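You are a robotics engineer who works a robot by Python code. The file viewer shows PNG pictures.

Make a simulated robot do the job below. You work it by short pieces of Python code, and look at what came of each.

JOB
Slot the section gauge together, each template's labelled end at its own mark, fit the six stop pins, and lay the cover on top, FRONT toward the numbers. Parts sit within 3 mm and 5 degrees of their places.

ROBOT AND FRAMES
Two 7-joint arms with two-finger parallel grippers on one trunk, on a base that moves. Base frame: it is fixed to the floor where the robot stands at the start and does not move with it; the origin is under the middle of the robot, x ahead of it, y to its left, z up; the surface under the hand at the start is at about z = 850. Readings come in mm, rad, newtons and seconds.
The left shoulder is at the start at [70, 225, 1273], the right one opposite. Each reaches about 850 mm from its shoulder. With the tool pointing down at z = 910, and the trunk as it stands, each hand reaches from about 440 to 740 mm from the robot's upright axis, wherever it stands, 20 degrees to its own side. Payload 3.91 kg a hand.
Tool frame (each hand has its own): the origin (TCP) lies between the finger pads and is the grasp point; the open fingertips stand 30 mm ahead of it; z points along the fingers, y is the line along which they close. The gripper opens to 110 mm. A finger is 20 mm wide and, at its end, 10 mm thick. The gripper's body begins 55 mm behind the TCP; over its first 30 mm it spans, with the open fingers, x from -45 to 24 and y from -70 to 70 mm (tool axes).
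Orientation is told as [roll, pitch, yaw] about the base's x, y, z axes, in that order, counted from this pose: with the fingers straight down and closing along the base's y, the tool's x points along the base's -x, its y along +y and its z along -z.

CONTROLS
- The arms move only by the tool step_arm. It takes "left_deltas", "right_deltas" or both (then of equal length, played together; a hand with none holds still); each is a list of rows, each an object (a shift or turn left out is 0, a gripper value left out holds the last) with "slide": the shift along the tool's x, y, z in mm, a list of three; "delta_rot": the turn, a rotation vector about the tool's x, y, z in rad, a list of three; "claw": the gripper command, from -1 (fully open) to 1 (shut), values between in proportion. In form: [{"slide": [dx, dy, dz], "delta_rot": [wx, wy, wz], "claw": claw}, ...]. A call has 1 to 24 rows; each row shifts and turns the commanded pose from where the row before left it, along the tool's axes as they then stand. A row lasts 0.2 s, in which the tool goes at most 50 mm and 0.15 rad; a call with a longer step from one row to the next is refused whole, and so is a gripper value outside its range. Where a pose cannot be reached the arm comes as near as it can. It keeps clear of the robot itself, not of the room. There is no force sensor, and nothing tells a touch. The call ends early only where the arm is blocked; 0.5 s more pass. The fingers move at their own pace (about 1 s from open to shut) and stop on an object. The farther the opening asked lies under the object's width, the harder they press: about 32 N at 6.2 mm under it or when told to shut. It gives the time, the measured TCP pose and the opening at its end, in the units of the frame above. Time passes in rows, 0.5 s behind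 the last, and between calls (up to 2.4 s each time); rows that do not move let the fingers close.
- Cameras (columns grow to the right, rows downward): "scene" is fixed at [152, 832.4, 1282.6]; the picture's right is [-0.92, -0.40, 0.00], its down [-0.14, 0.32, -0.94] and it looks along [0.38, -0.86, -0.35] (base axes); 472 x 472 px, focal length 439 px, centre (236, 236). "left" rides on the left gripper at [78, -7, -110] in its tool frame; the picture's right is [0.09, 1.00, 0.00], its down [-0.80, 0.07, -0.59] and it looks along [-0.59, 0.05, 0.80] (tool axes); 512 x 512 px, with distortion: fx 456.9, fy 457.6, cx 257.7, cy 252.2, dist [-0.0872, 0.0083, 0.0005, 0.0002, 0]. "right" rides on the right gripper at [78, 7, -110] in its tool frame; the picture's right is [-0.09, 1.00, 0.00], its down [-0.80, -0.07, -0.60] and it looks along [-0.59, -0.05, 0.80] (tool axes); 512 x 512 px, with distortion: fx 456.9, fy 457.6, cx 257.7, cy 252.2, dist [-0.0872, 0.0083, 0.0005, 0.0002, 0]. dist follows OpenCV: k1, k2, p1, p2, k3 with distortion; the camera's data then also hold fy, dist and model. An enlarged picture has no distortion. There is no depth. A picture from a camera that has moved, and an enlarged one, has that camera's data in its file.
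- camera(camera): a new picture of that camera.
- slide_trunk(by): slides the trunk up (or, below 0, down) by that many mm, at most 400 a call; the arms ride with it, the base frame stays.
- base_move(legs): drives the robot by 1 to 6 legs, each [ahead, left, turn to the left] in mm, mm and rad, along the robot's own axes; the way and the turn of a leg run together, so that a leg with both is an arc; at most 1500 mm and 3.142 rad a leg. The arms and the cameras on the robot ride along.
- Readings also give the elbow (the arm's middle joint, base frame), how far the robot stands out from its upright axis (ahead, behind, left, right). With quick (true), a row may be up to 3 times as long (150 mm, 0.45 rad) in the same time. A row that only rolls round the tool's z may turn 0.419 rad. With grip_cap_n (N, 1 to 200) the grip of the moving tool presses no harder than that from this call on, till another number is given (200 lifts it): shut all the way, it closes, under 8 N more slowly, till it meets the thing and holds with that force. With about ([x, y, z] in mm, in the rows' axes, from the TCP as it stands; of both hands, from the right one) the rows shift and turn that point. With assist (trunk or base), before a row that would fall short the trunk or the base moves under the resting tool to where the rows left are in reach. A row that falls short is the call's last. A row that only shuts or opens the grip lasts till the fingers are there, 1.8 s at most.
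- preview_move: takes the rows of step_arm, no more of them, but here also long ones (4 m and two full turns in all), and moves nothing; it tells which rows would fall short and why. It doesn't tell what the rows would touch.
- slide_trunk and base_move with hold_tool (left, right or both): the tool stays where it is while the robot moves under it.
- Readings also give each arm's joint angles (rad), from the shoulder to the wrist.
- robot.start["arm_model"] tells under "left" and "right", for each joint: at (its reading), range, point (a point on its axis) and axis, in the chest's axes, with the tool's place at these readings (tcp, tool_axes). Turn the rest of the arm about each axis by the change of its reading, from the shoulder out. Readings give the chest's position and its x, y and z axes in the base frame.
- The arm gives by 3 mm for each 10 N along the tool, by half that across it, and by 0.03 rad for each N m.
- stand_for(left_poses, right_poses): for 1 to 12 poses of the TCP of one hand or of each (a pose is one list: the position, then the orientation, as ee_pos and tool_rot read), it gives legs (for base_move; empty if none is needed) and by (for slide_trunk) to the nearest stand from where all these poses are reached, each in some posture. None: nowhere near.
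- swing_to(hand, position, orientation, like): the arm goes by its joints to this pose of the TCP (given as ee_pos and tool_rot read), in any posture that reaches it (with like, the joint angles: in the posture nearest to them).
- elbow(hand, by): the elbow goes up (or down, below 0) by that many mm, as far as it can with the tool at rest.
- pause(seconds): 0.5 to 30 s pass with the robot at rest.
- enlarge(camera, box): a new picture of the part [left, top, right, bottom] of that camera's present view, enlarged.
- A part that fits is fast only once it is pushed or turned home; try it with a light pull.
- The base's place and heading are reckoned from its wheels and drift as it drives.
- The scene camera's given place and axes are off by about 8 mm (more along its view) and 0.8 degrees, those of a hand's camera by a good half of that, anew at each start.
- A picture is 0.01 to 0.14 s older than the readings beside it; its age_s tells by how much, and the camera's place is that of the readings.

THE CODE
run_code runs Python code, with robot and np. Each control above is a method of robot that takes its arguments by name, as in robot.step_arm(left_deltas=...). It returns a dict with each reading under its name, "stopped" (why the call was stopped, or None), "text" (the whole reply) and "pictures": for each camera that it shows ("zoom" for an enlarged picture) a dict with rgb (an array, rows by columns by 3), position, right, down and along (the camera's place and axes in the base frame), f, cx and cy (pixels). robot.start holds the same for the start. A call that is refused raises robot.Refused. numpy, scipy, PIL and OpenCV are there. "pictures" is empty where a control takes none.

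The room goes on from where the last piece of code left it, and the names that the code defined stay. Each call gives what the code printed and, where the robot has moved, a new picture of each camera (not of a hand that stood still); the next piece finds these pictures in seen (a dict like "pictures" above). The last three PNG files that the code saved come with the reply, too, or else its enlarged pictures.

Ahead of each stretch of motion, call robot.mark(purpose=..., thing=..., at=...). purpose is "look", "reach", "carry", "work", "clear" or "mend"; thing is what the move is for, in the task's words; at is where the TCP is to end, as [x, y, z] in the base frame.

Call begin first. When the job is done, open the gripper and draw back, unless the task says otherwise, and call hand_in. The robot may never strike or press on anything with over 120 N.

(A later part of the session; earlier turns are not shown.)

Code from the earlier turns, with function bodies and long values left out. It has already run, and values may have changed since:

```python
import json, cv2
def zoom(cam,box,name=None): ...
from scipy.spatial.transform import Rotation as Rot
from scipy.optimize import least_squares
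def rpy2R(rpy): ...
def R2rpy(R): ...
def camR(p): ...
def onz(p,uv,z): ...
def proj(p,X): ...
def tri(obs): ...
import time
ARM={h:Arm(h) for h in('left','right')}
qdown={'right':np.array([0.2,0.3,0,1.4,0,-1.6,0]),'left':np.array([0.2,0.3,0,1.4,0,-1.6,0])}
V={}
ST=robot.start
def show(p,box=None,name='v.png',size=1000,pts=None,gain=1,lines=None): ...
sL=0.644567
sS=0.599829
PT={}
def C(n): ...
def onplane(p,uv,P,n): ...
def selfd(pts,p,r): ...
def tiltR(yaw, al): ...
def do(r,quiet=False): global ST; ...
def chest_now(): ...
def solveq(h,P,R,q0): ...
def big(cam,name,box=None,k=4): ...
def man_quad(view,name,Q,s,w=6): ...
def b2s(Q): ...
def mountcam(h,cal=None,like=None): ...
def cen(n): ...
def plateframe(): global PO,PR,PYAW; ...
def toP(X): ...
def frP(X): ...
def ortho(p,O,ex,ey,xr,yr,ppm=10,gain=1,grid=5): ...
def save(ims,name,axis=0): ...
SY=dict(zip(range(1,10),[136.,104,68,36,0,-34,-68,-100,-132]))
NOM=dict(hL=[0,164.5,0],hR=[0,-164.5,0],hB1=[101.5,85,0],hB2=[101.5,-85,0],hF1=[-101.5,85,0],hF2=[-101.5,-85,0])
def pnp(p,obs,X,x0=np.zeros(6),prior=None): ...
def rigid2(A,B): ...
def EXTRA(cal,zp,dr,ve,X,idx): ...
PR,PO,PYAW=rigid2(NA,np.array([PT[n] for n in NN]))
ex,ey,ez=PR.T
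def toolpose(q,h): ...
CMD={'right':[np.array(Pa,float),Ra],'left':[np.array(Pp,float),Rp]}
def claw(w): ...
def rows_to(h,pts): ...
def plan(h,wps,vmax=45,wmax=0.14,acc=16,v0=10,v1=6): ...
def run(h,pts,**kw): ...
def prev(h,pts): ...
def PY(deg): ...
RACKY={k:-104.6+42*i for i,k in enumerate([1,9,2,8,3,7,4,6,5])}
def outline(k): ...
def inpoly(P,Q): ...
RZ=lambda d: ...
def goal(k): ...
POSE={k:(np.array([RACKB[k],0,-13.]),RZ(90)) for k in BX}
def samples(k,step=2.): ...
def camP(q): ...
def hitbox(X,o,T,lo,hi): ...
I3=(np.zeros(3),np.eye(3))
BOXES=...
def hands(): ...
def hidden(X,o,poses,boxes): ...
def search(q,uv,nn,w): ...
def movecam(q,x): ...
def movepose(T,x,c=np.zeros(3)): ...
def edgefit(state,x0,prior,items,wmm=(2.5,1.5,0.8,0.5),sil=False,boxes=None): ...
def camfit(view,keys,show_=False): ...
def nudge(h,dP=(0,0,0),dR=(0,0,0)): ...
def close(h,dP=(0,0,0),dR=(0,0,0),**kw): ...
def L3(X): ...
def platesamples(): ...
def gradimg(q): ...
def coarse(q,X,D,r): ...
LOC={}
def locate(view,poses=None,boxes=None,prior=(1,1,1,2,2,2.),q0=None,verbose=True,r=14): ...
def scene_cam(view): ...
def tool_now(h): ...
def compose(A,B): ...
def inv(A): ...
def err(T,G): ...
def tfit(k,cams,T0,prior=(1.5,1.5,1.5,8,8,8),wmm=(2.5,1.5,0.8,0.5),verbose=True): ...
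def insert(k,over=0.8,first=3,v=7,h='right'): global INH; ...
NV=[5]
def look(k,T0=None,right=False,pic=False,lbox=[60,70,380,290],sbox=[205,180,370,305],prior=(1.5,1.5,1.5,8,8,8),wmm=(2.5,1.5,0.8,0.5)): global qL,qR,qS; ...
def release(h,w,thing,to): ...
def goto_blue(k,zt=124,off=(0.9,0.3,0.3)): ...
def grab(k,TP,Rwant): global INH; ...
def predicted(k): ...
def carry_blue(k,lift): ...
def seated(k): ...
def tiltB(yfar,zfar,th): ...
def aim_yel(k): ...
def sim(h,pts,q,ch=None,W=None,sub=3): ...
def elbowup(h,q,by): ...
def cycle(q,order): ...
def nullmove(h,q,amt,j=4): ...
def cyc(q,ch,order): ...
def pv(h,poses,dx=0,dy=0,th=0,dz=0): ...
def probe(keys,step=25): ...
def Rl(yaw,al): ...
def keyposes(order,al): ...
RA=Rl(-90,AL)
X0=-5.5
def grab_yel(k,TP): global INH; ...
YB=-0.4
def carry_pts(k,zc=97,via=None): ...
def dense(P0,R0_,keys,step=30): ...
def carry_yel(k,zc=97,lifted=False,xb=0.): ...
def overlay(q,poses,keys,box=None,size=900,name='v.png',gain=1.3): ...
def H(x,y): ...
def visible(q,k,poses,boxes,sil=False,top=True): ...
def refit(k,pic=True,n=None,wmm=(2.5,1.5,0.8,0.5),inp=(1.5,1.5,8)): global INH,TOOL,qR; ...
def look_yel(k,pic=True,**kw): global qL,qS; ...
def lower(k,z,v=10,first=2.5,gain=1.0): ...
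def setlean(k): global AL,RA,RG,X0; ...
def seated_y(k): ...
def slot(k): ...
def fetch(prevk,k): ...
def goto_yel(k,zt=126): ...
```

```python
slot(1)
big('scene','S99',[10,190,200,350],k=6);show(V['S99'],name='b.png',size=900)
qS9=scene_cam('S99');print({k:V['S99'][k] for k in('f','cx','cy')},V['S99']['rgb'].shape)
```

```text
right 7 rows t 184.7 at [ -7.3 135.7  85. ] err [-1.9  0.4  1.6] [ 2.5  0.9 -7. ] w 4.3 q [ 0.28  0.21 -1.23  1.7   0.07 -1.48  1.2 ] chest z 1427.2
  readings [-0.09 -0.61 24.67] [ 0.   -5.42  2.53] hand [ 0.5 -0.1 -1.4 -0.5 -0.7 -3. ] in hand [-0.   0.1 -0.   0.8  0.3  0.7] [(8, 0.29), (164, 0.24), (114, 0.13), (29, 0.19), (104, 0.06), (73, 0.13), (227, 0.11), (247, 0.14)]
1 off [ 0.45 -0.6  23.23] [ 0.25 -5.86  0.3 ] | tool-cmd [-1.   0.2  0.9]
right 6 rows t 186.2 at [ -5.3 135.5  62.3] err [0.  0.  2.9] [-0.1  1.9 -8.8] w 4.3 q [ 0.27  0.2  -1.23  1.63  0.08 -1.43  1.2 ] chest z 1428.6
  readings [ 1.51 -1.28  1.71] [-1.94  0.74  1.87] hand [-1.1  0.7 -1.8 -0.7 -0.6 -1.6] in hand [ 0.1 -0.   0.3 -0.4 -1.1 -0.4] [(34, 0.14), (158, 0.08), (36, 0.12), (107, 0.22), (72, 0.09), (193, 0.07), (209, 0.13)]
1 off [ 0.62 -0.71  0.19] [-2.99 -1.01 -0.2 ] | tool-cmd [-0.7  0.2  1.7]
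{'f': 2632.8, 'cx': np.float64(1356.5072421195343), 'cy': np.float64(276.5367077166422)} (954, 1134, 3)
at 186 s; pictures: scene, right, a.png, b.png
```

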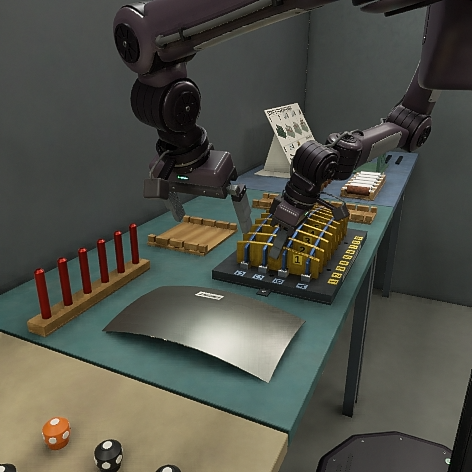

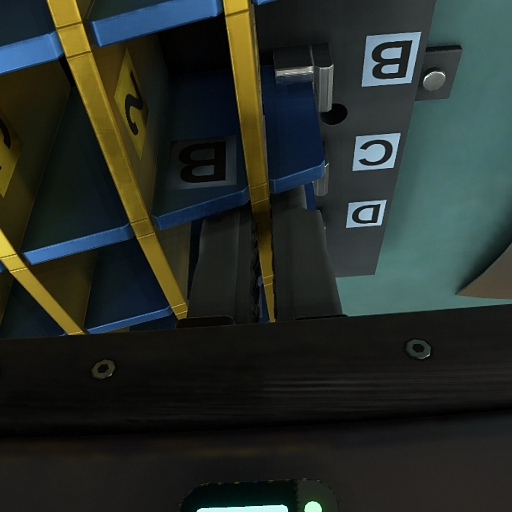

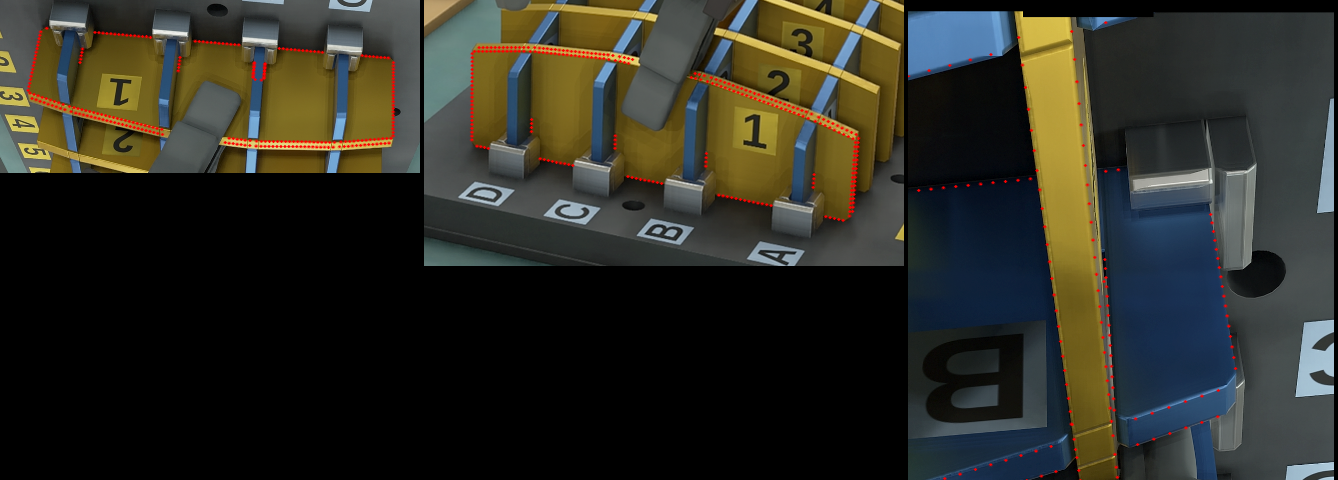

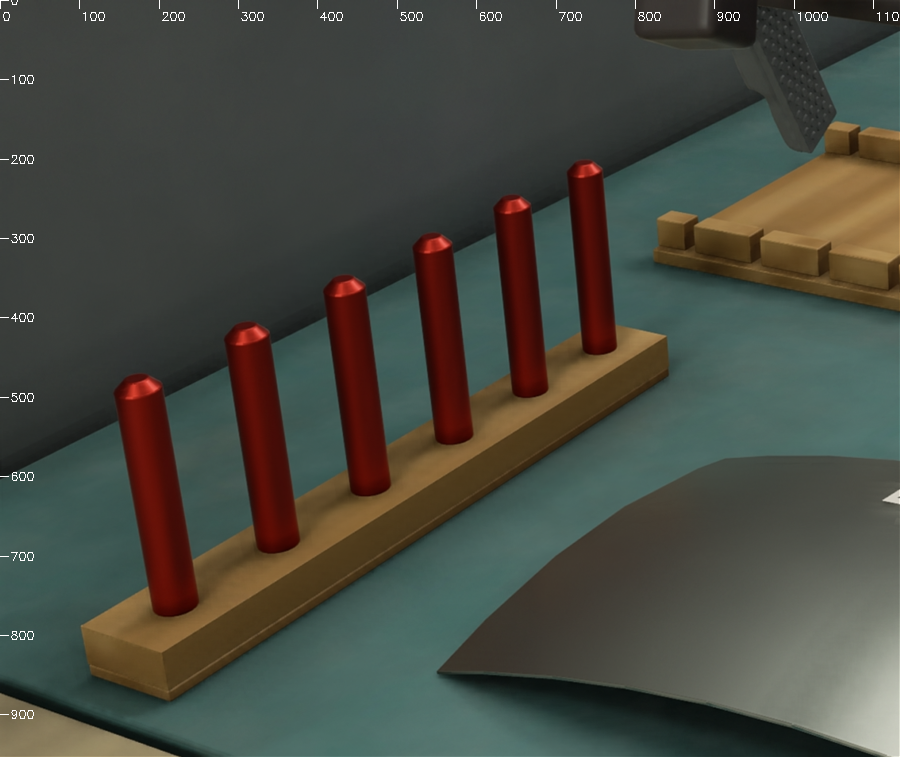

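```python
s9=900/1134
def pinaxis(q,top,bot,s):
    return np.array(top)/s,np.array(bot)/s
# pin tops and feet in the scene picture, and in the early left pictures
tops=[(585,163),(512,198),(433,237),(344,280),(246,326),(138,379)];feet=[(600,349),(531,392),(455,437),(370,488),(278,545),(175,607)]
qL2=camP(C('L2'));qL1=camP(C('L1'))
print('top1',tri([(qS9,np.array(tops[0])/s9),(qL2,np.array((1020,682))/sL)]))
for i in range(6):
    f=onz(qS9,np.array(feet[i])/s9,-1.5);print(i+1,f,onplane(qS9,np.array(tops[i])/s9,f,[0,1,0]))
print([onz(qL1,np.array(uv)/sL,-1.5) for uv in[(935,747),(1021,757),(1106,767)]],onz(qL2,np.array((982,580))/sL,-1.5))
print('block corner',tri([(qS9,np.array((667,337))/s9),(qL2,np.array((937,538))/sL)]))
qS0=scene_cam('S0')
for uv in[(332,616),(931,803),(1065,581)]:print('cover',onz(qS0,np.array(uv)/sS,-20))
print(onz(qL2,np.array((1099,402))/sL,-20),onz(qL1,np.array((1037,596))/sL,-20),onz(camP(C('L3')),np.array((215,35))/sL,-20),[toP(PT[f'fr{i}']) for i in range(4)])
PIN={i+1:np.array([302.,230+50*i,0]) for i in range(6)}
HOLE={n:NOM[n] for n in('hL','hR','hB1','hB2','hF1','hF2')}
def st_chest(x,y,th,z=1427.5):return (np.array([x,y,z])+Rot.from_euler('z',th).apply([4,0,0]),Rot.from_euler('z',th).as_matrix())
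def score(h,o):
    Q=np.array([a[0] for a in o]);lo,hi=ARM[h].rg.T;m=np.minimum(Q-lo,hi-Q);m[:,3]=np.minimum(Q[:,3]-0.25,hi[3]-Q[:,3]);sg=1 if h=='left' else -1
    el=min(sg*a[1][3][1]-(200 if a[1][3][0]<100 else 183) for a in o);sd=min(selfd(a[1],a[3],a[4]) for a in o)
    cam=min((a[0][5]+1.78)+max(0,abs(a[0][6])-0.3)*0.5 for a in o)
    return min(m.min(),el/150,(sd+5)/100,cam+0.05,0.5-max(a[2] for a in o)/10),round(float(m.min()),2),int(m.min(0).argmin())+1,round(el),round(sd),round(cam,2)
def pinkeys(i,hn,yp,yh):
    p=PIN[i];g=HOLE[hn];zc={'hF2':203,'hF1':185,'hR':195}.get(hn,150)
    return [(frP(p+[0,0,130]),PY(yp)),(frP(p+[0,0,97]),PY(yp)),(frP(p+[0,0,150]),PY(yp)),(frP(g+[0,0,zc]),PY(yh)),(frP(g+[0,0,99]),PY(yh)),(frP(g+[0,0,140]),PY(yh))]
def evalpins(st,jobs,yw):
    ch=st_chest(*st);ks=sum([pinkeys(i,hn,yw,yw) for i,hn in jobs],[]);P,R=ks[0]
    q,e,m,_=ARM['left'].ik(ch[1].T@(P-ch[0]),ch[1].T@R,qdown['left'],it=30)
    if e>2:return (-9,)
    return score('left',sim('left',dense(P,R,ks[1:],90),q,ch,sub=1))
t=time.time()
for name,jobs,ys in[('far',[(3,'hF2'),(2,'hR'),(1,'hB2')],(-260,-200,-140,-80)),('near',[(6,'hF1'),(5,'hB1'),(4,'hL')],(-100,-40,20))]:
    res=[(evalpins((x,y,th),jobs,yw),x,y,th,yw) for x in(40,80,120) for y in ys for th in(0,-0.3,-0.6) for yw in(-90,60)]
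    res.sort(key=lambda r:-r[0][0]);print(name,time.time()-t)
    for r in res[:7]:print('  ',round(r[0][0],2),r[0][1:],r[1:])
```

```text
top1 (array([294.03, 234.93,  90.64]), [0.1, 0.1])
1 [294.52 235.14  -1.5 ] [293.92 235.14  90.76]
2 [293.85 285.65  -1.5 ] [293.61 285.65  91.05]
3 [294.67 334.66  -1.5 ] [294.04 334.66  90.45]
4 [295.1  385.05  -1.5 ] [294.16 385.05  90.39]
5 [294.49 435.49  -1.5 ] [293.68 435.49  91.16]
6 [294.86 485.35  -1.5 ] [293.3  485.35  91.05]
[array([296.82, 235.86,  -1.5 ]), array([297.08, 286.56,  -1.5 ]), array([297.42, 337.33,  -1.5 ])] [295.92 235.48  -1.5 ]
block corner (array([276.65, 207.08,  -3.44]), [0.3, 0.3])
cover [199.89 455.53 -20.  ]
cover [-108.42  455.43  -20.  ]
cover [-108.65  272.58  -20.  ]
[201.55 270.19 -20.  ] [201.45 270.26 -20.  ] [-107.66  270.78  -20.  ] [array([ 40.4 , 303.91,  11.26]), array([ 40.55, 323.78,  13.8 ]), array([ 90.57, 323.75,  11.56]), array([ 90.38, 303.84,   9.05])]
far 14.547619819641113
   -0.1 (0.0, 6, 35, -15, np.float64(0.04)) (40, -80, -0.6, 60)
   -0.13 (0.0, 6, 32, -18, np.float64(-0.02)) (40, -140, -0.6, 60)
   -0.13 (0.01, 6, 41, -18, np.float64(-0.04)) (40, -260, -0.3, 60)
   -0.14 (0.0, 6, 38, -19, np.float64(-0.0)) (40, -200, -0.3, 60)
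   -0.15 (0.0, 6, 16, -20, np.float64(0.05)) (40, -140, -0.3, 60)
   -0.16 (0.0, 6, -21, -21, np.float64(0.1)) (80, -80, -0.3, 60)
   -0.22 (0.0, 6, -32, -1, np.float64(0.11)) (40, -80, -0.3, 60)
near 25.766713857650757
   -0.02 (0.0, 4, 9, -1, np.float64(-0.07)) (40, -40, -0.6, 60)
   -0.08 (0.04, 4, 47, -13, np.float64(-0.02)) (40, -100, -0.3, 60)
   -0.1 (0.04, 6, 30, -15, np.float64(0.07)) (40, 20, -0.3, 60)
   -0.14 (0.07, 6, 53, -19, np.float64(0.02)) (40, -40, -0.3, 60)
   -0.16 (0.08, 6, 36, -21, np.float64(-0.0)) (40, 20, -0.6, 60)
   -0.19 (0.0, 4, 35, -12, np.float64(-0.05)) (80, -100, -0.3, 60)
   -0.22 (0.06, 6, 43, -27, np.float64(0.06)) (80, 20, -0.3, 60)
at 186 s; pictures: none, as the robot has not moved
```

```python
PIN={i+1:np.array([294.3,235.2+50*i,0]) for i in range(6)}
def sim(h,pts,q,ch=None,W=None,sub=3):
    cp,cR=chest_now() if ch is None else ch;A=ARM[h];q=np.array(q,float);out=[];lo,hi=A.rg.T;lo=lo+.01;hi=hi-.01
    for P,R,*_ in pts:
        P=cR.T@(P-cp);R=cR.T@R;p0,r0,_,_=A.fk(q);w0=cv2.Rodrigues(R@r0.T)[0].ravel();n=max(sub,int(np.linalg.norm(P-p0)/20),int(np.linalg.norm(w0)/0.08))
        for s in list(np.linspace(0,1,n+1)[1:])+[1]:
            Pt=p0+(P-p0)*s;Rt=cv2.Rodrigues(w0*s)[0]@r0
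            p,r,pp,ax=A.fk(q);e=np.r_[(Pt-p)/300,cv2.Rodrigues(Rt@r.T)[0].ravel()];J=np.vstack([np.cross(ax,p-pp).T/300,ax.T])
            dq=J.T@np.linalg.solve(J@J.T+3e-4*np.eye(6),e);bad=((q+dq<lo)|(q+dq>hi))
            if bad.any():
                d0=np.where(bad,np.clip(q+dq,lo,hi)-q,0);J2=J*~bad;dq=d0+J2.T@np.linalg.solve(J2@J2.T+3e-4*np.eye(6),e-J@d0)
            q=np.clip(q+dq,lo,hi)
        p,r,pp,ax=A.fk(q);out.append((q.copy(),pp.copy(),np.linalg.norm(np.r_[P-p,300*cv2.Rodrigues(R@r.T)[0].ravel()]),p,r))
    return out
def feas(h,ks,ch,q0,verbose=False):
    q=q0;worst=9;sg=1 if h=='left' else -1
    for k,(P,R) in enumerate(ks):
        p,r=ch[1].T@(P-ch[0]),ch[1].T@R;q,e,m,pts=ARM[h].ik(p,r,q,it=30 if k==0 else 16)
        sd=selfd(pts,p,r);el=sg*pts[3][1]-(200 if pts[3][0]<100 else 183 if pts[3][0]<330 else 100);m=min(m,(sd+5)/100,el/150,q[3]-0.3)
        if e>2:m=min(m,-e/100)
        if verbose:print(toP(P).round(0),round(e,1),round(m,2),q,pts[3].round(0),round(sd))
        worst=min(worst,m)
        if worst<-0.03 and not verbose:return worst-0.01*(len(ks)-k)
    return worst
qout=np.array([1.2,1.2,-1.4,1.5,-1.2,0.3,0.3])
def pk(jobs,yw):
    ks=[]
    for i,hn in jobs:
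        k=pinkeys(i,hn,yw,yw);ks+=[k[2],k[1],k[3],k[4]]
    return ks
t=time.time();RES={}
for name,jobs,ys in[('far',[(3,'hF2'),(2,'hR'),(1,'hB2')],(-260,-180,-100,-20,60)),('near',[(6,'hF1'),(5,'hB1'),(4,'hL')],(-180,-100,-20,60,140))]:
    res=[(feas('left',pk(jobs,-90),st_chest(x,y,th,z),qout),x,y,th,z) for x in(30,80,130) for y in ys for th in(0,-0.35,-0.7,-1.0) for z in(1270,1350,1430)]
    res.sort(key=lambda r:-r[0]);print(name,time.time()-t);RES[name]=res
    for r in res[:8]:print('  ',round(r[0],2),r[1:])
```

```text
far 12.916919231414795
   0.33 (80, -20, -0.7, 1430)
   0.32 (30, -100, -0.35, 1430)
   0.32 (30, -20, -0.7, 1430)
   0.32 (80, -100, -0.35, 1430)
   0.31 (80, 60, -1.0, 1430)
   0.3 (30, 60, -0.7, 1430)
   0.29 (30, 60, -1.0, 1430)
   0.28 (130, -20, -0.7, 1430)
near 21.987580060958862
   0.34 (80, 60, -0.35, 1430)
   0.32 (30, 140, -0.7, 1430)
   0.32 (80, 140, -0.7, 1430)
   0.31 (30, 140, -0.35, 1430)
   0.31 (130, 140, -0.7, 1430)
   0.3 (30, 60, -0.35, 1430)
   0.28 (30, 140, -0.35, 1350)
   0.26 (30, 60, -0.35, 1350)
at 186 s; pictures: none, as the robot has not moved
```

```python
jobs=[(6,'hF2'),(5,'hR'),(4,'hF1'),(3,'hB2'),(2,'hB1'),(1,'hL')]
t=time.time()
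res=[(feas('left',pk(jobs,-90),st_chest(x,y,th,z),qout),x,y,th,z) for x in(40,80,120,160) for y in(-60,-20,20,60,100) for th in(-0.35,-0.5,-0.7,-0.9) for z in(1390,1430)]
res.sort(key=lambda r:-r[0]);print(time.time()-t)
for r in res[:8]:print('  ',round(r[0],2),r[1:])
feas('left',pk(jobs,-90),st_chest(*res[0][1:]),qout,True)
# cover: the two hands on its long edges
CC=np.array([46.5,363,0])
def coverhands(c,yaw,z,t=20,d=103):
    out={}
    for h,s in(('left',1),('right',-1)):
        out[h]=(frP(np.array(c)+RZ(yaw)@[0,s*d,0]+[0,0,z]),Rl(yaw-90*s,t))
    return out
qoR=np.array([0.6,1.4,-1.0,2.0,-1.0,0.2,0.5])
for nm,c,yaw,zs,grid in[('pick',CC,0,(80,12,140),[(x,y,th) for x in(-60,0,60) for y in(160,235,310) for th in(0.3,0,-0.3)]),('place',[0,0,0],-90,(190,75,150),[(x,y,th) for x in(-120,-60,0,60) for y in(-80,0,80,160) for th in(-0.3,-0.55,-0.8,-1.05)])]:
    res=[]
    for x,y,th in grid:
        for z in(1300,1430):
            ch=st_chest(x,y,th,z);m=[feas(h,[coverhands(c,yaw,zz)[h] for zz in zs],ch,qoR) for h in('left','right')];res.append((min(m),np.round(m,2),x,y,th,z))
    res.sort(key=lambda r:-r[0]);print(nm)
    for r in res[:8]:print('  ',r[1:])
```

```text
21.81076431274414
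   0.22 (40, 60, -0.7, 1430)
   0.2 (40, 100, -0.9, 1430)
   0.2 (80, 60, -0.7, 1430)
   0.17 (80, 100, -0.9, 1430)
   0.16 (40, 20, -0.5, 1390)
   0.15 (40, 100, -0.7, 1390)
   0.14 (40, -20, -0.5, 1430)
   0.14 (40, 20, -0.5, 1430)
[294. 485. 150.] 0.0 0.37 [ 0.99  1.51 -1.49  1.16 -1.1   0.16  0.35] [ 99. 526. -20.] 346
[294. 485.  97.] 0.0 0.51 [ 0.89  1.4  -1.54  1.04 -0.96  0.21  0.37] [121. 520. -43.] 340
[-102.  -85.  203.] 0.0 0.33 [ 1.68  0.04 -2.    1.74 -1.14  0.04  2.35] [365. 222.  26.] 143
[-102.  -85.   99.] 0.0 0.38 [ 1.39  0.01 -2.05  1.51 -1.09 -0.15  2.17] [360. 214. -63.] 160
[294. 435. 150.] 0.0 0.4 [ 1.5   1.46 -2.02  1.25 -1.07  0.15  0.5 ] [116. 524. -13.] 344
[294. 435.  97.] 0.0 0.55 [ 1.23  1.36 -1.91  1.15 -0.92  0.19  0.53] [139. 517. -34.] 337
[   0. -164.  195.] 0.0 0.3 [ 1.61 -0.04 -2.01  1.21 -1.17  0.19  1.94] [365. 197.   4.] 172
[   0. -164.   99.] 0.0 0.29 [ 1.36 -0.11 -2.02  0.95 -1.11  0.06  1.79] [354. 177. -70.] 155
[294. 385. 150.] 0.0 0.39 [ 1.52  1.39 -2.03  1.31 -1.08  0.11  0.62] [137. 520. -13.] 340
[294. 385.  97.] 0.0 0.52 [ 1.26  1.3  -1.91  1.2  -0.95  0.14  0.62] [157. 512. -36.] 332
[-102.   85.  185.] 0.0 0.22 [ 1.61  0.46 -2.09  2.29 -1.16 -0.29  2.43] [343. 345.   2.] 59
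[-102.   85.   99.] 0.0 0.38 [ 1.32  0.48 -2.1   2.07 -1.08 -0.49  2.19] [329. 350. -78.] 80
[294. 335. 150.] 0.0 0.38 [ 1.51  1.3  -2.01  1.34 -1.09  0.09  0.73] [162. 512. -15.] 332
[294. 335.  97.] 0.0 0.5 [ 1.29  1.22 -1.91  1.22 -0.97  0.1   0.71] [179. 503. -40.] 324
[102. -85. 150.] 0.0 0.32 [ 1.49  0.27 -1.97  1.25 -1.15  0.06  1.67] [359. 290. -29.] 211
[102. -85.  99.] 0.0 0.39 [ 1.39  0.22 -2.01  1.13 -1.07  0.04  1.62] [357. 275. -60.] 200
[294. 285. 150.] 0.0 0.38 [ 1.52  1.2  -2.02  1.34 -1.09  0.09  0.83] [192. 500. -15.] 323
[294. 285.  97.] 0.0 0.48 [ 1.32  1.13 -1.93  1.22 -0.99  0.09  0.8 ] [206. 490. -44.] 314
[102.  85. 150.] 0.0 0.32 [ 1.49  0.84 -1.97  1.82 -1.14 -0.16  1.62] [279. 438. -26.] 232
[102.  85.  99.] 0.0 0.42 [ 1.36  0.79 -1.97  1.7  -1.05 -0.21  1.55] [283. 428. -54.] 234
[294. 235. 150.] 0.0 0.36 [ 1.5   1.08 -1.98  1.3  -1.11  0.09  0.91] [222. 484. -20.] 311
[294. 235.  97.] 0.0 0.46 [ 1.33  1.01 -1.92  1.18 -1.01  0.08  0.88] [234. 472. -48.] 302
[ -0. 164. 150.] 0.0 0.28 [ 1.37  1.06 -1.96  2.23 -1.17 -0.42  1.77] [224. 480. -41.] 120
[ -0. 164.  99.] 0.0 0.42 [ 1.2   1.02 -1.94  2.1  -1.04 -0.5   1.65] [225. 473. -69.] 134
pick
   (array([0.44, 0.43]), 60, 310, -0.3, 1430)
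   (array([0.43, 0.45]), 60, 160, 0.3, 1430)
   (array([0.42, 0.43]), 60, 235, 0.3, 1430)
   (array([0.46, 0.42]), 60, 235, -0.3, 1430)
   (array([0.43, 0.42]), 0, 310, -0.3, 1430)
   (array([0.42, 0.44]), 0, 160, 0.3, 1430)
   (array([0.42, 0.42]), 0, 235, 0, 1430)
   (array([0.42, 0.42]), -60, 235, 0, 1430)
place
   (array([0.4 , 0.41]), 60, 160, -0.8, 1430)
   (array([0.37, 0.43]), 60, 160, -1.05, 1430)
   (array([0.39, 0.37]), 60, 80, -0.8, 1430)
   (array([0.36, 0.38]), 0, 80, -0.8, 1430)
   (array([0.35, 0.41]), 0, 160, -1.05, 1430)
   (array([0.32, 0.38]), 60, 80, -1.05, 1430)
   (array([0.32, 0.38]), -60, 80, -0.8, 1430)
   (array([0.29, 0.41]), 0, 160, -0.8, 1300)
at 186 s; pictures: none, as the robot has not moved
```

```python
assert seated_y(1);POSE[1]=(np.array([0.1,SY[1]+YB/2,0.2]),np.eye(3))
release('right',20,'template 1',[-5,60,200])
p0=toP(CMD['right'][0])
pts=plan('right',[dict(P=frP([p0[0],p0[1],135]),r=30,v=28,c=claw(20)),dict(P=frP([-10,20,185]),c=claw(93))],v0=8,v1=10)
r=robot.preview_move(right_deltas=rows_to('right',pts));print(r['text']);assert 'every row' in r['text']
run('right',pts)
b=ST['robot x, y, heading'];Pr=[b[0]+340,b[1]-270,1080];Rr=tiltR(90,30)
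q,e,m=solveq('right',Pr,Rr,qoR);print(q,e,m)
robot.mark(purpose='clear',thing='right hand away from the gauge',at=[float(x) for x in Pr])
r=do(robot.swing_to(hand='right',position=[float(x) for x in Pr],orientation=[float(x) for x in R2rpy(Rr)],like=[float(x) for x in q]),quiet=True);CMD['right']=[np.array(Pr,float),Rr]
print(r['right_ee_pos'],r['right_joint angles'],r['right_width'])
```

```text
right 1 rows t 187.1 at [ -4.7 135.3  60. ] err [ 0.7 -0.2  0.6] [-0.1  4.9 -8.8] w 19.4 q [ 0.27  0.2  -1.24  1.62  0.08 -1.42  1.2 ] chest z 1426.9
every row is in reach
right 7 rows t 189.1 at [ -9.6  21.5 186. ] err [0.4 1.5 1. ] [ 4.5  7.9 -3.1] w 92.7 q [ 0.01  0.43 -0.86  2.21  0.07 -1.67  0.9 ] chest z 1426.7
[ 0.59  1.53 -0.99  2.09 -0.98  0.24  0.51] 8.038873388460929e-14 0.4226189922404413
[377.8, -325.6, 1081.2] [0.476, 1.538, -0.871, 2.107, -0.984, 0.234, 0.517] 92.7
at 192 s; pictures: scene, right
```

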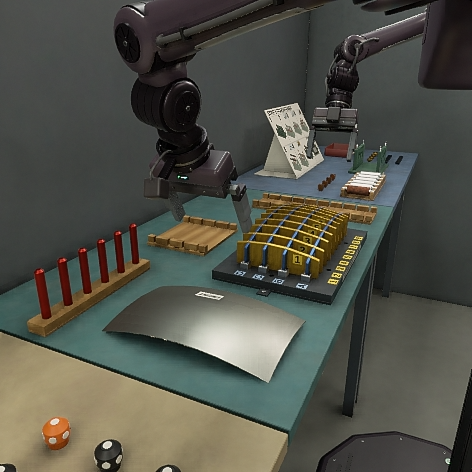

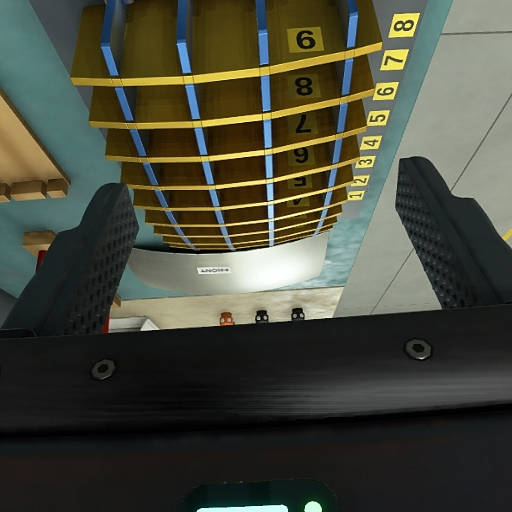

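```python
NV[0]+=1;n=NV[0];big('left',f'L{n}',[60,70,380,318],k=4);big('scene',f'S{n}',[215,185,370,300],k=6);big('right',f'R{n}')
qL,_=locate(f'L{n}');qR,_=locate(f'R{n}');qS=scene_cam(f'S{n}')
for k in SY:
    x,sd,info=edgefit(lambda x:([qL,qS,qR],{**POSE,k:movepose(goal(k),x)}),np.zeros(6),np.array([1,1,1.5,5,10,3.]),[(i,k) for i in range(3)],(2,1.2,.7));print(k,x.round(1),end=' | ')
def arc_to(x,y,th):
    b=ST['robot x, y, heading'];t=th-b[2];d=Rot.from_euler('z',-b[2]).apply([x-b[0],y-b[1],0])[:2]
    Vm=np.eye(2) if abs(t)<1e-6 else np.array([[np.sin(t),-(1-np.cos(t))],[1-np.cos(t),np.sin(t)]])/t
    v=np.linalg.solve(Vm,d);return [float(v[0]),float(v[1]),float(t)]
def drive(x,y,th,**kw):
    b0=np.array(ST['robot x, y, heading']);r=do(robot.base_move(legs=[arc_to(x,y,th)],**kw),quiet=True);b1=np.array(r['robot x, y, heading']);print('base',b1,'t',r['t'])
    for h in CMD:
        if kw.get('hold_tool') not in(h,'both'):
            Rz=Rot.from_euler('z',b1[2]-b0[2]).as_matrix();CMD[h]=[Rz@(CMD[h][0]-[b0[0],b0[1],0])+[b1[0],b1[1],0],Rz@CMD[h][1]]
        print(h,r[h+'_ee_pos'],(np.array(r[h+'_ee_pos'])-CMD[h][0]).round(1),(Rot.from_matrix(rpy2R(r[h+'_tool_rot'])@CMD[h][1].T).as_rotvec()*1e3).round(1))
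    return r
robot.mark(purpose='reach',thing='stop pin 1',at=L3(PIN[1]+[0,0,99]))
r=drive(50,60,-0.7)
NV[0]+=1;n=NV[0];big('left',f'L{n}');big('right',f'R{n}')
qL,_=locate(f'L{n}',prior=(6,6,1,2,2,12),r=45);qR,_=locate(f'R{n}',prior=(6,6,1,2,2,12),r=45)
```

```text
L61 n 331 med px 0.16 shift [ 1.29  1.01 -0.41  1.03 -0.45 -0.01] +- [0.1  0.07 0.1  0.19 0.23 0.14]
R61 n 210 med px 0.05 shift [-0.09 -2.4  -1.36  0.7  -1.32 -1.06] +- [0.35 0.07 0.39 0.51 1.32 0.24]
1 [ 0.6 -0.6  0.4 -8.1 -1.   0.4] | 2 [ 0.2 -0.2  0.6 -7.6 -2.8  2.1] | 3 [ 0.4 -0.1  0.9 -8.4 -1.3  1.9] | 4 [ 0.1 -0.5  1.2 -5.5 -0.9  1.5] | 5 [ 0.1 -0.5  1.1 -4.7 -1.8  0.1] | 6 [ 0.1 -0.2  1.  -3.2 -1.6  0.3] | 7 [ 0.3  0.1  0.9 -1.5 -1.9 -0.6] | 8 [ 0.3  0.2  0.7 -0.2 -1.5 -1.3] | 9 [ 0.1  0.1  0.3 -1.1  1.9  0.3] | base [50.9 57.9 -0.7] t 194.5
right [132.1, -365.6, 1080.0] [-2.4  2.6  0. ] [0.5 3.  0.7]
left [557.4, 36.8, 1074.9] [-0.1  3.3 -0.1] [ 1.9 -1.8  0.2]
L62 n 133 med px 0.15 shift [ 0.59  6.86 -0.29  0.02  0.59 13.61] +- [0.09 0.1  0.11 0.28 0.29 0.19]
R62 n 341 med px 0.06 shift [ 5.42 -1.12 -0.42 -0.26 -2.31 11.25] +- [0.12 0.06 0.14 0.17 0.34 0.18]
at 194 s; pictures: scene, right, left, 1628_zoom.png, 1629_zoom.png, 1630_zoom.png
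```

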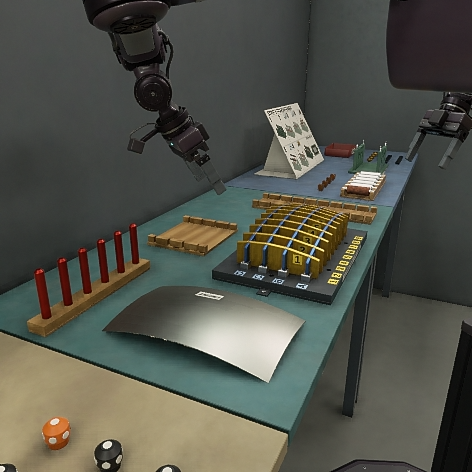

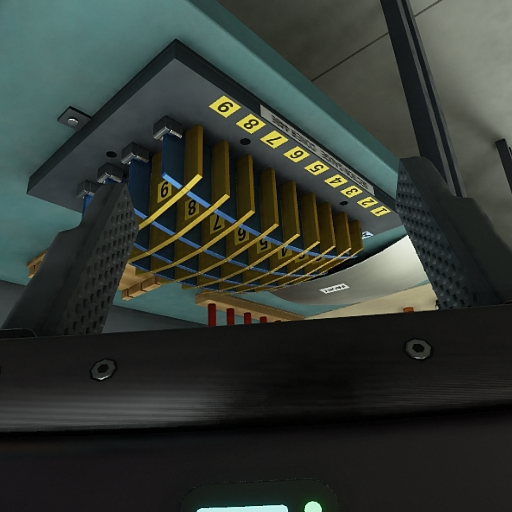

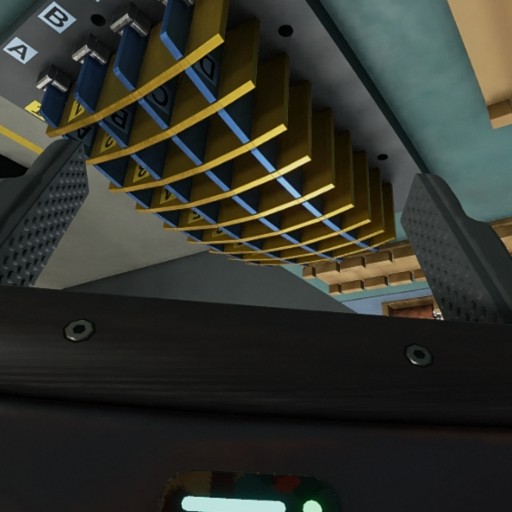

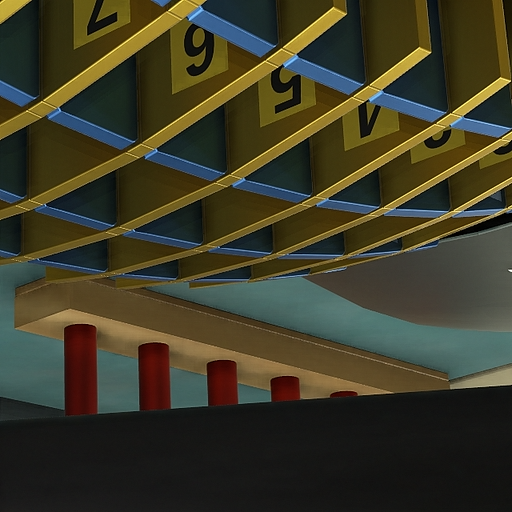

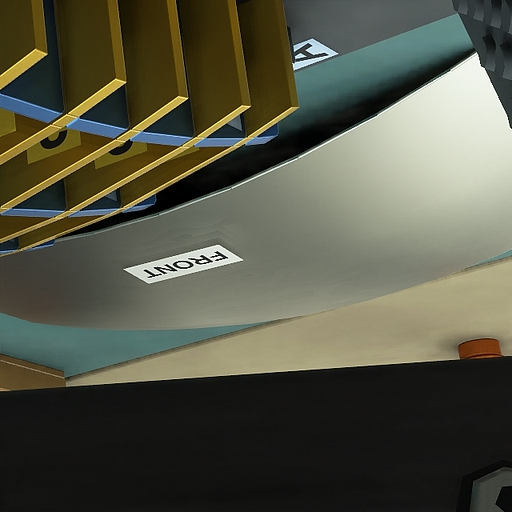

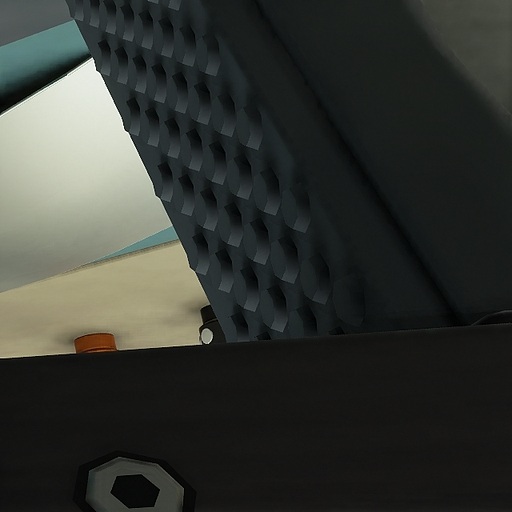

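```python
def rebase(views):
    global PO,PR,ex,ey,ez
    A=[camP(C(v)) for v in views];B=[LOC[v] for v in views]
    def f(x):
        Rz=cv2.Rodrigues(np.array([0,0,x[2]*1e-3]))[0];r=[]
        for a,b in zip(A,B):r+=list((Rz@a['position']+[x[0],x[1],0]-b['position'])[:2]/0.8)+[Rot.from_matrix(Rz@camR(a)@camR(b).T).as_rotvec()[2]/0.0015]
        return r
    o=least_squares(f,np.zeros(3));x=o.x;print('rebase',x,o.fun.round(1))
    PR=PR@cv2.Rodrigues(np.array([0,0,-x[2]*1e-3]))[0];PO=PO-PR@[x[0],x[1],0];ex,ey,ez=PR.T
qL3=camP(C('L3'))
rebase([f'L{n}',f'R{n}'])
for h,v in(('left',f'L{n}'),('right',f'R{n}')):
    P,R=toolpose(LOC[v],h);print(h,P,(frP(P)-CMD[h][0]).round(1));CMD[h][0]=frP(P)
RPn=PY(-90)
robot.mark(purpose='reach',thing='stop pin 1',at=L3(PIN[1]+[0,0,99]))
pts=plan('left',[dict(P=frP(PIN[1]+[0,0,175]),R=RPn,r=30,c=claw(34)),dict(P=frP(PIN[1]+[0,0,99]),v=18)],v0=8,v1=4)
r=robot.preview_move(left_deltas=rows_to('left',pts));print(r['text']);assert 'every row' in r['text']
print(np.array([toP(p[0]) for p in pts]).round(0).tolist())
run('left',pts)
NV[0]+=1;n=NV[0];big('left',f'L{n}');big('scene',f'S{n}',[10,190,200,350],k=6)
show(V[f'L{n}'],name='a.png',size=900)
```

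```text
rebase [ 2.5   3.55 11.84] [-1.5 -0.8 -1.2  1.5  0.8  0.4]
left [152.38 173.31 203.79] [ 1.2  3.7 -1. ]
right [-255.92 -249.44  209.8 ] [-3.2  1.9  0. ]
every row is in reach
[[160.0, 176.0, 202.0], [174.0, 183.0, 199.0], [194.0, 191.0, 195.0], [215.0, 200.0, 191.0], [236.0, 210.0, 187.0], [257.0, 219.0, 183.0], [276.0, 227.0, 178.0], [286.0, 231.0, 171.0], [292.0, 234.0, 159.0], [294.0, 235.0, 143.0], [294.0, 235.0, 126.0], [294.0, 235.0, 110.0], [294.0, 235.0, 99.0]]
left 13 rows t 197.6 at [291.5 234.7 101. ] err [-2.8 -0.5  2. ] [ 6.   1.  -3.1] w 33.9 q [ 0.9   1.06 -1.21  1.22 -1.23 -0.21  0.72] chest z 1428.0
at 198 s; pictures: scene, left, a.png
```

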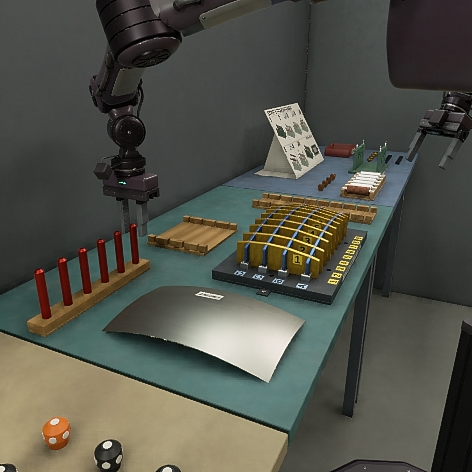

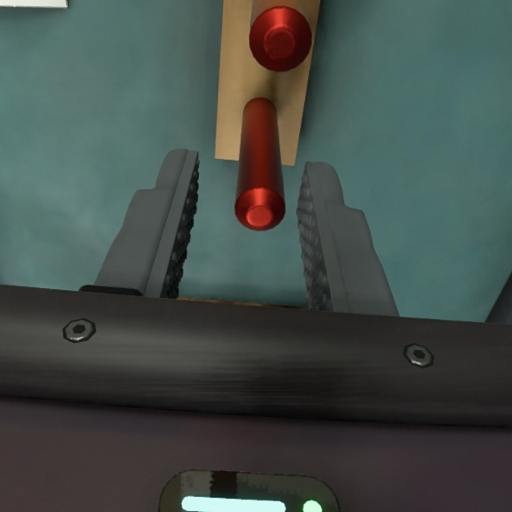

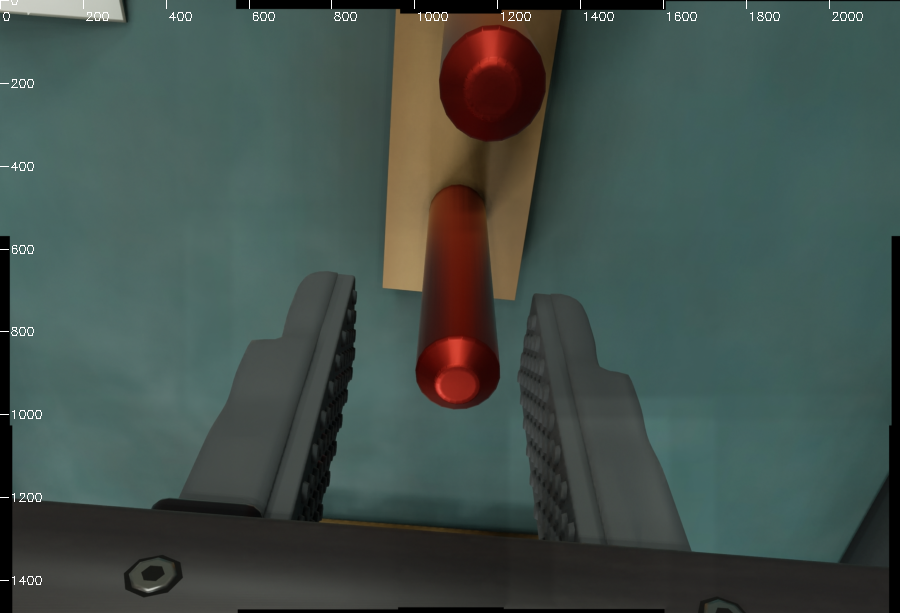

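```python
PROF=[(0,94),(4,94),(8,90),(8,0),(0,0)]   # top to bottom; peg added once it is seen
def revsamples(o,T,prof):
    t,R=T;c=(o-t)@R;rho=np.hypot(c[0],c[1]);ph=np.arctan2(c[1],c[0]);S=[];D=[];P=np.array(prof,float);N=[]
    for a,b in zip(P[:-1],P[1:]):d=(b-a)/np.linalg.norm(b-a);N.append(np.array([-d[1],d[0]]))
    front=lambda n,r,z,f:n[0]*(rho*np.cos(f-ph)-r)+n[1]*(c[2]-z)>0
    for (a,b,n) in zip(P[:-1],P[1:],N):
        if abs(n[0])<0.1:continue
        cs=(a[0]-n[1]*(c[2]-a[1])/n[0])/rho;L=np.linalg.norm(b-a)
        if abs(cs)<1 and L>3:
            for f in(ph+np.arccos(cs),ph-np.arccos(cs)):
                for u in np.linspace(0.8/L,1-0.8/L,max(3,int(L/1.5))):
                    r,z=a+(b-a)*u;S.append([r*np.cos(f),r*np.sin(f),z]);d=(b-a)/L;D.append([d[0]*np.cos(f),d[0]*np.sin(f),d[1]])
    for i in range(1,len(P)-1):
        if N[i-1][0]*N[i][1]-N[i-1][1]*N[i][0]>0:continue
        for f in np.linspace(0,2*np.pi,40,endpoint=False):
            if front(N[i-1],*P[i],f)!=front(N[i],*P[i],f):S.append([P[i,0]*np.cos(f),P[i,0]*np.sin(f),P[i,1]]);D.append([-np.sin(f),np.cos(f),0])
    S=np.array(S);D=np.array(D)
    # hidden by the pin's own body
    d=c-S;ts=np.linspace(0.004,0.45,60);Q=S[:,None]+d[:,None]*ts[None,:,None];m=((np.hypot(Q[...,0],Q[...,1])<7.85)&(Q[...,2]>0.1)&(Q[...,2]<90)).any(1)
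    return S[~m],D[~m]
PINPOSE={i:(PIN[i]+[0,0,-3.2],np.eye(3)) for i in PIN}
def pinboxes(skip):return [(T,np.array([-8,-8,0]),np.array([8,8,94])) for i,T in PINPOSE.items() if i!=skip]
def pinvis(q,i,T):
    S,D=revsamples(q['position'],T,PROF);X=S@T[1].T+T[0];uv=proj(q,X);Hh,W=q['rgb'].shape[:2]
    m=(uv[:,0]>20)&(uv[:,0]<W-20)&(uv[:,1]>25)&(uv[:,1]<Hh-20)&((X-q['position'])@q['along']>20)
    bx=[(b[0],b[1],b[2]) for b in hands()];m&=~hidden(X,q['position'],POSE,BOXES+bx+pinboxes(i)+[(I3,np.array([270,200,-21]),np.array([320,520,-3.6]))])
    return S[m],D[m]
def redview(q):
    nm=q['name']+'r'
    if nm not in V:
        f=q['rgb'].astype(np.float32);r=np.clip((f[...,0]-f[...,1]*1.6)/(f[...,0]+f[...,1]+25),-0.15,0.25);V[nm]={'f32':np.repeat(((r+0.15)*400)[...,None],3,2)}
    return dict(q,name=nm)
def pinfit(state,x0,prior,items,wmm=(4,2.5,1.2,0.6),red=True):
    x=np.array(x0,float);prior=np.array(prior,float)
    for wm in wmm:
        cams,ps=state(x);M=[]
        for ci,i in items:
            q=cams[ci];t,R=ps[i];S,D=pinvis(q,i,ps[i])
            if len(S)<3:continue
            X=S@R.T+t;uv=proj(q,X);d=proj(q,X+0.1*D@R.T)-uv;d/=np.linalg.norm(d,axis=1)[:,None];nn=np.c_[-d[:,1],d[:,0]];ppm=q['f']/np.median((X-q['position'])@q['along'])
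            so,ok=search(redview(q) if red and wm>1 else q,uv,nn,max(wm*ppm,2.))
            if ok.any():M.append((ci,i,S[ok],uv[ok]+nn[ok]*so[ok,None],nn[ok],ppm*0.15*max(1,wm),ppm))
        def f(x,det=False):
            cams,ps=state(x);r=[((proj(cams[ci],S@ps[i][1].T+ps[i][0])-m)*nn).sum(1)/(ppm if det else sg) for ci,i,S,m,nn,sg,ppm in M]
            if det:return r
            r=np.concatenate(r);return np.r_[np.sign(r)*np.sqrt(np.log1p(r*r))*0.5,x/prior]
        o=least_squares(f,x,x_scale=prior,max_nfev=25);x=o.x
    return x,np.sqrt(np.diag(np.linalg.inv(o.jac.T@o.jac))),[(m[0],m[1],len(r),round(float(np.median(np.abs(r))),2)) for m,r in zip(M,f(x,True))]
def pinover(q,ids,size=450,extra=None,box=None,gain=1.3):
    uv=[proj(q,S@PINPOSE[i][1].T+PINPOSE[i][0]) for i in ids for S in [pinvis(q,i,PINPOSE[i])[0]] if len(S)]
    if extra is not None:uv.append(proj(q,extra))
    if not uv:return np.zeros((8,8,3),np.uint8)
    uv=np.concatenate(uv);Hh,W=q['rgb'].shape[:2]
    l,t,r,b=[int(v) for v in(box or [max(uv[:,0].min()-50,0),max(uv[:,1].min()-50,0),min(uv[:,0].max()+50,W),min(uv[:,1].max()+50,Hh)])]
    if r<=l or b<=t:return np.zeros((8,8,3),np.uint8)
    s=size/max(r-l,b-t);im=cv2.warpAffine(q['rgb'],np.array([[s,0,-s*l],[0,s,-s*t]],float),(int((r-l)*s),int((b-t)*s)),flags=cv2.INTER_CUBIC);im=(255*(im/255.)**(1/gain)).astype(np.uint8)
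    for u,v in uv:cv2.circle(im,(int((u-l)*s*16),int((v-t)*s*16)),12,(0,255,255),-1,cv2.LINE_AA,4)
    return im
def aim_pin(i,n):
    q=camP(C(f'L{n}'));ids=[j for j in(i,i+1) if j in PIN]
    x,sd,info=pinfit(lambda x:([movecam(q,x)],PINPOSE),np.zeros(6),[2,2,1,1.5,1.5,1.5],[(0,j) for j in ids]);q=movecam(q,x);P,R=toolpose(q,'left')
    print('shift',x,'+-',sd[:3],info,'\n tool - pin',P-PIN[i],'turn',Rot.from_matrix(R@(PR.T@RPn).T).as_rotvec()*1e3,'tool-cmd',P-toP(CMD['left'][0]));return q,(P,R)
qS=scene_cam(f'S{n}')
x,sd,info=pinfit(lambda x:([qS],{i:(PINPOSE[i][0]+x,np.eye(3)) for i in PIN}),np.zeros(3),[1,.5,1],[(0,i) for i in PIN]);print(x,info)
q,TP=aim_pin(1,n);save([pinover(q,[1,2],600),pinover(qS,list(PIN),600)],'a.png',1)
```

```text
[ 1.21 -0.71 -0.3 ] [(0, 1, 160, 0.12), (0, 2, 158, 0.23), (0, 3, 161, 0.23), (0, 4, 160, 0.23), (0, 5, 161, 0.21), (0, 6, 161, 0.23)]
shift [-1.03  0.54  0.48  1.07 -1.31  1.21] +- [0.12 0.2  0.22] [(0, 1, 160, 0.04), (0, 2, 110, 0.04)] 
 tool - pin [ -3.49   0.85 101.12] turn [ 6.2  -0.82 -1.84] tool-cmd [-3.49  0.85  2.12]
at 198 s; pictures: a.png
```

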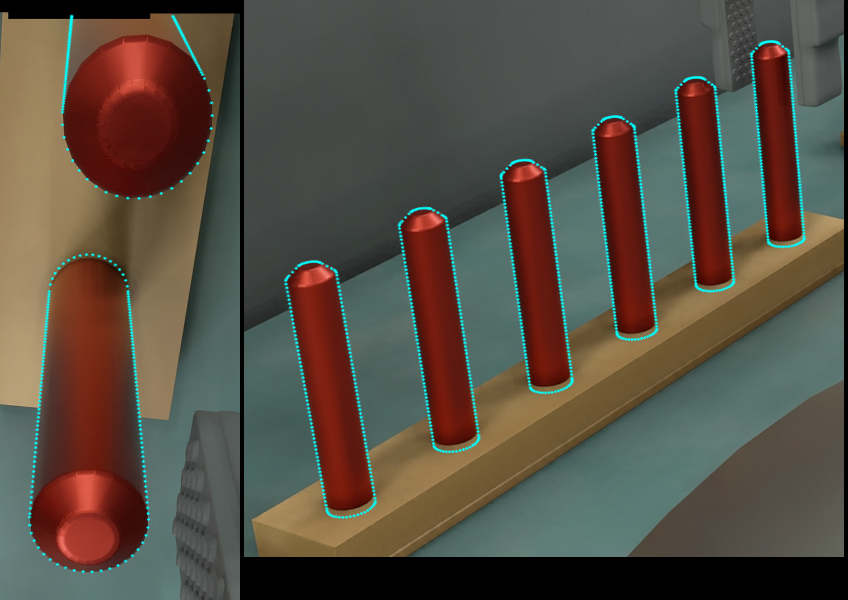

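```python
PROF=[(0,92),(4,92),(8,88),(8,0),(0,0)]
for i in PIN:PIN[i]=PIN[i]+[0.8,-0.4,0];PINPOSE[i]=(PIN[i]+[0,0,-1.2],np.eye(3))
q,TP=aim_pin(1,n)
def grab_pin(i,TP):
    global INP
    P,R=TP;d=PIN[i]+[0,0,98.5]-P;d[1:]*=0.8;dR=Rot.from_matrix(PR.T@RPn@R.T).as_rotvec()*1e3
    r=close('left',d,dR*0.8);assert 12<r['left_width']<18
    INP=compose(inv((P+d,PR.T@RPn)),PINPOSE[i])
def carry_pin(i,hn,zc,zh=26,via=None,bias=(0,0)):
    p0=toP(CMD['left'][0]);G=compose((HOLE[hn],np.eye(3)),inv(INP));g=G[0]+[bias[0],bias[1],0];robot.mark(purpose='carry',thing=f'stop pin {i}',at=L3(G[0]))
    a=p0+[0,0,62];b=g+[0,0,zc];w=[dict(P=frP(a),r=32,v=25)]
    if via is not None:w.append(dict(P=frP([via[0],via[1],b[2]]),r=70))
    pts=plan('left',w+[dict(P=frP(b),R=RPn,r=16),dict(P=frP(g+[0,0,zh]),v=22)],v0=6,v1=4)
    r=robot.preview_move(left_deltas=rows_to('left',pts[:24]));assert 'every row' in r['text'],r['text']
    return run('left',pts)
grab_pin(1,TP);carry_pin(1,'hF2',116,via=(150,120))
NV[0]+=1;n=NV[0];big('left',f'L{n}');big('right',f'R{n}',[100,30,420,300]);big('scene',f'S{n}',[290,170,375,300],k=6)
za=zoom('right',[205,100,290,185]);zb=zoom('left',[200,60,320,180]);zc=zoom('scene',[310,195,370,255]);save([za['rgb'],zb['rgb'],zc['rgb']],'a.png',1)
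```

```text
shift [-0.25  0.31  0.18  0.08 -1.42  1.31] +- [0.13 0.23 0.51] [(0, 1, 138, 0.03), (0, 2, 93, 0.04)] 
 tool - pin [ -3.5    0.92 100.89] turn [ 5.21 -0.93 -1.75] tool-cmd [-2.7   0.52  1.89]
left 2 rows t 198.4 at [296.3 234.1  97.3] err [-1.5 -0.4  0.2] [-0.8 -2.7  5.5] w 14.6 q [ 0.9   1.05 -1.21  1.19 -1.22 -0.2   0.71] chest z 1428.0
left 20 rows t 203.6 at [-103.2  -84.   126.5] err [-1.7  0.8  0.3] [ 5.  -5.  -0.1] w 14.6 q [ 1.48 -0.   -2.05  1.62 -1.1  -0.11  2.28] chest z 1429.5
at 204 s; pictures: scene, left, a.png
```

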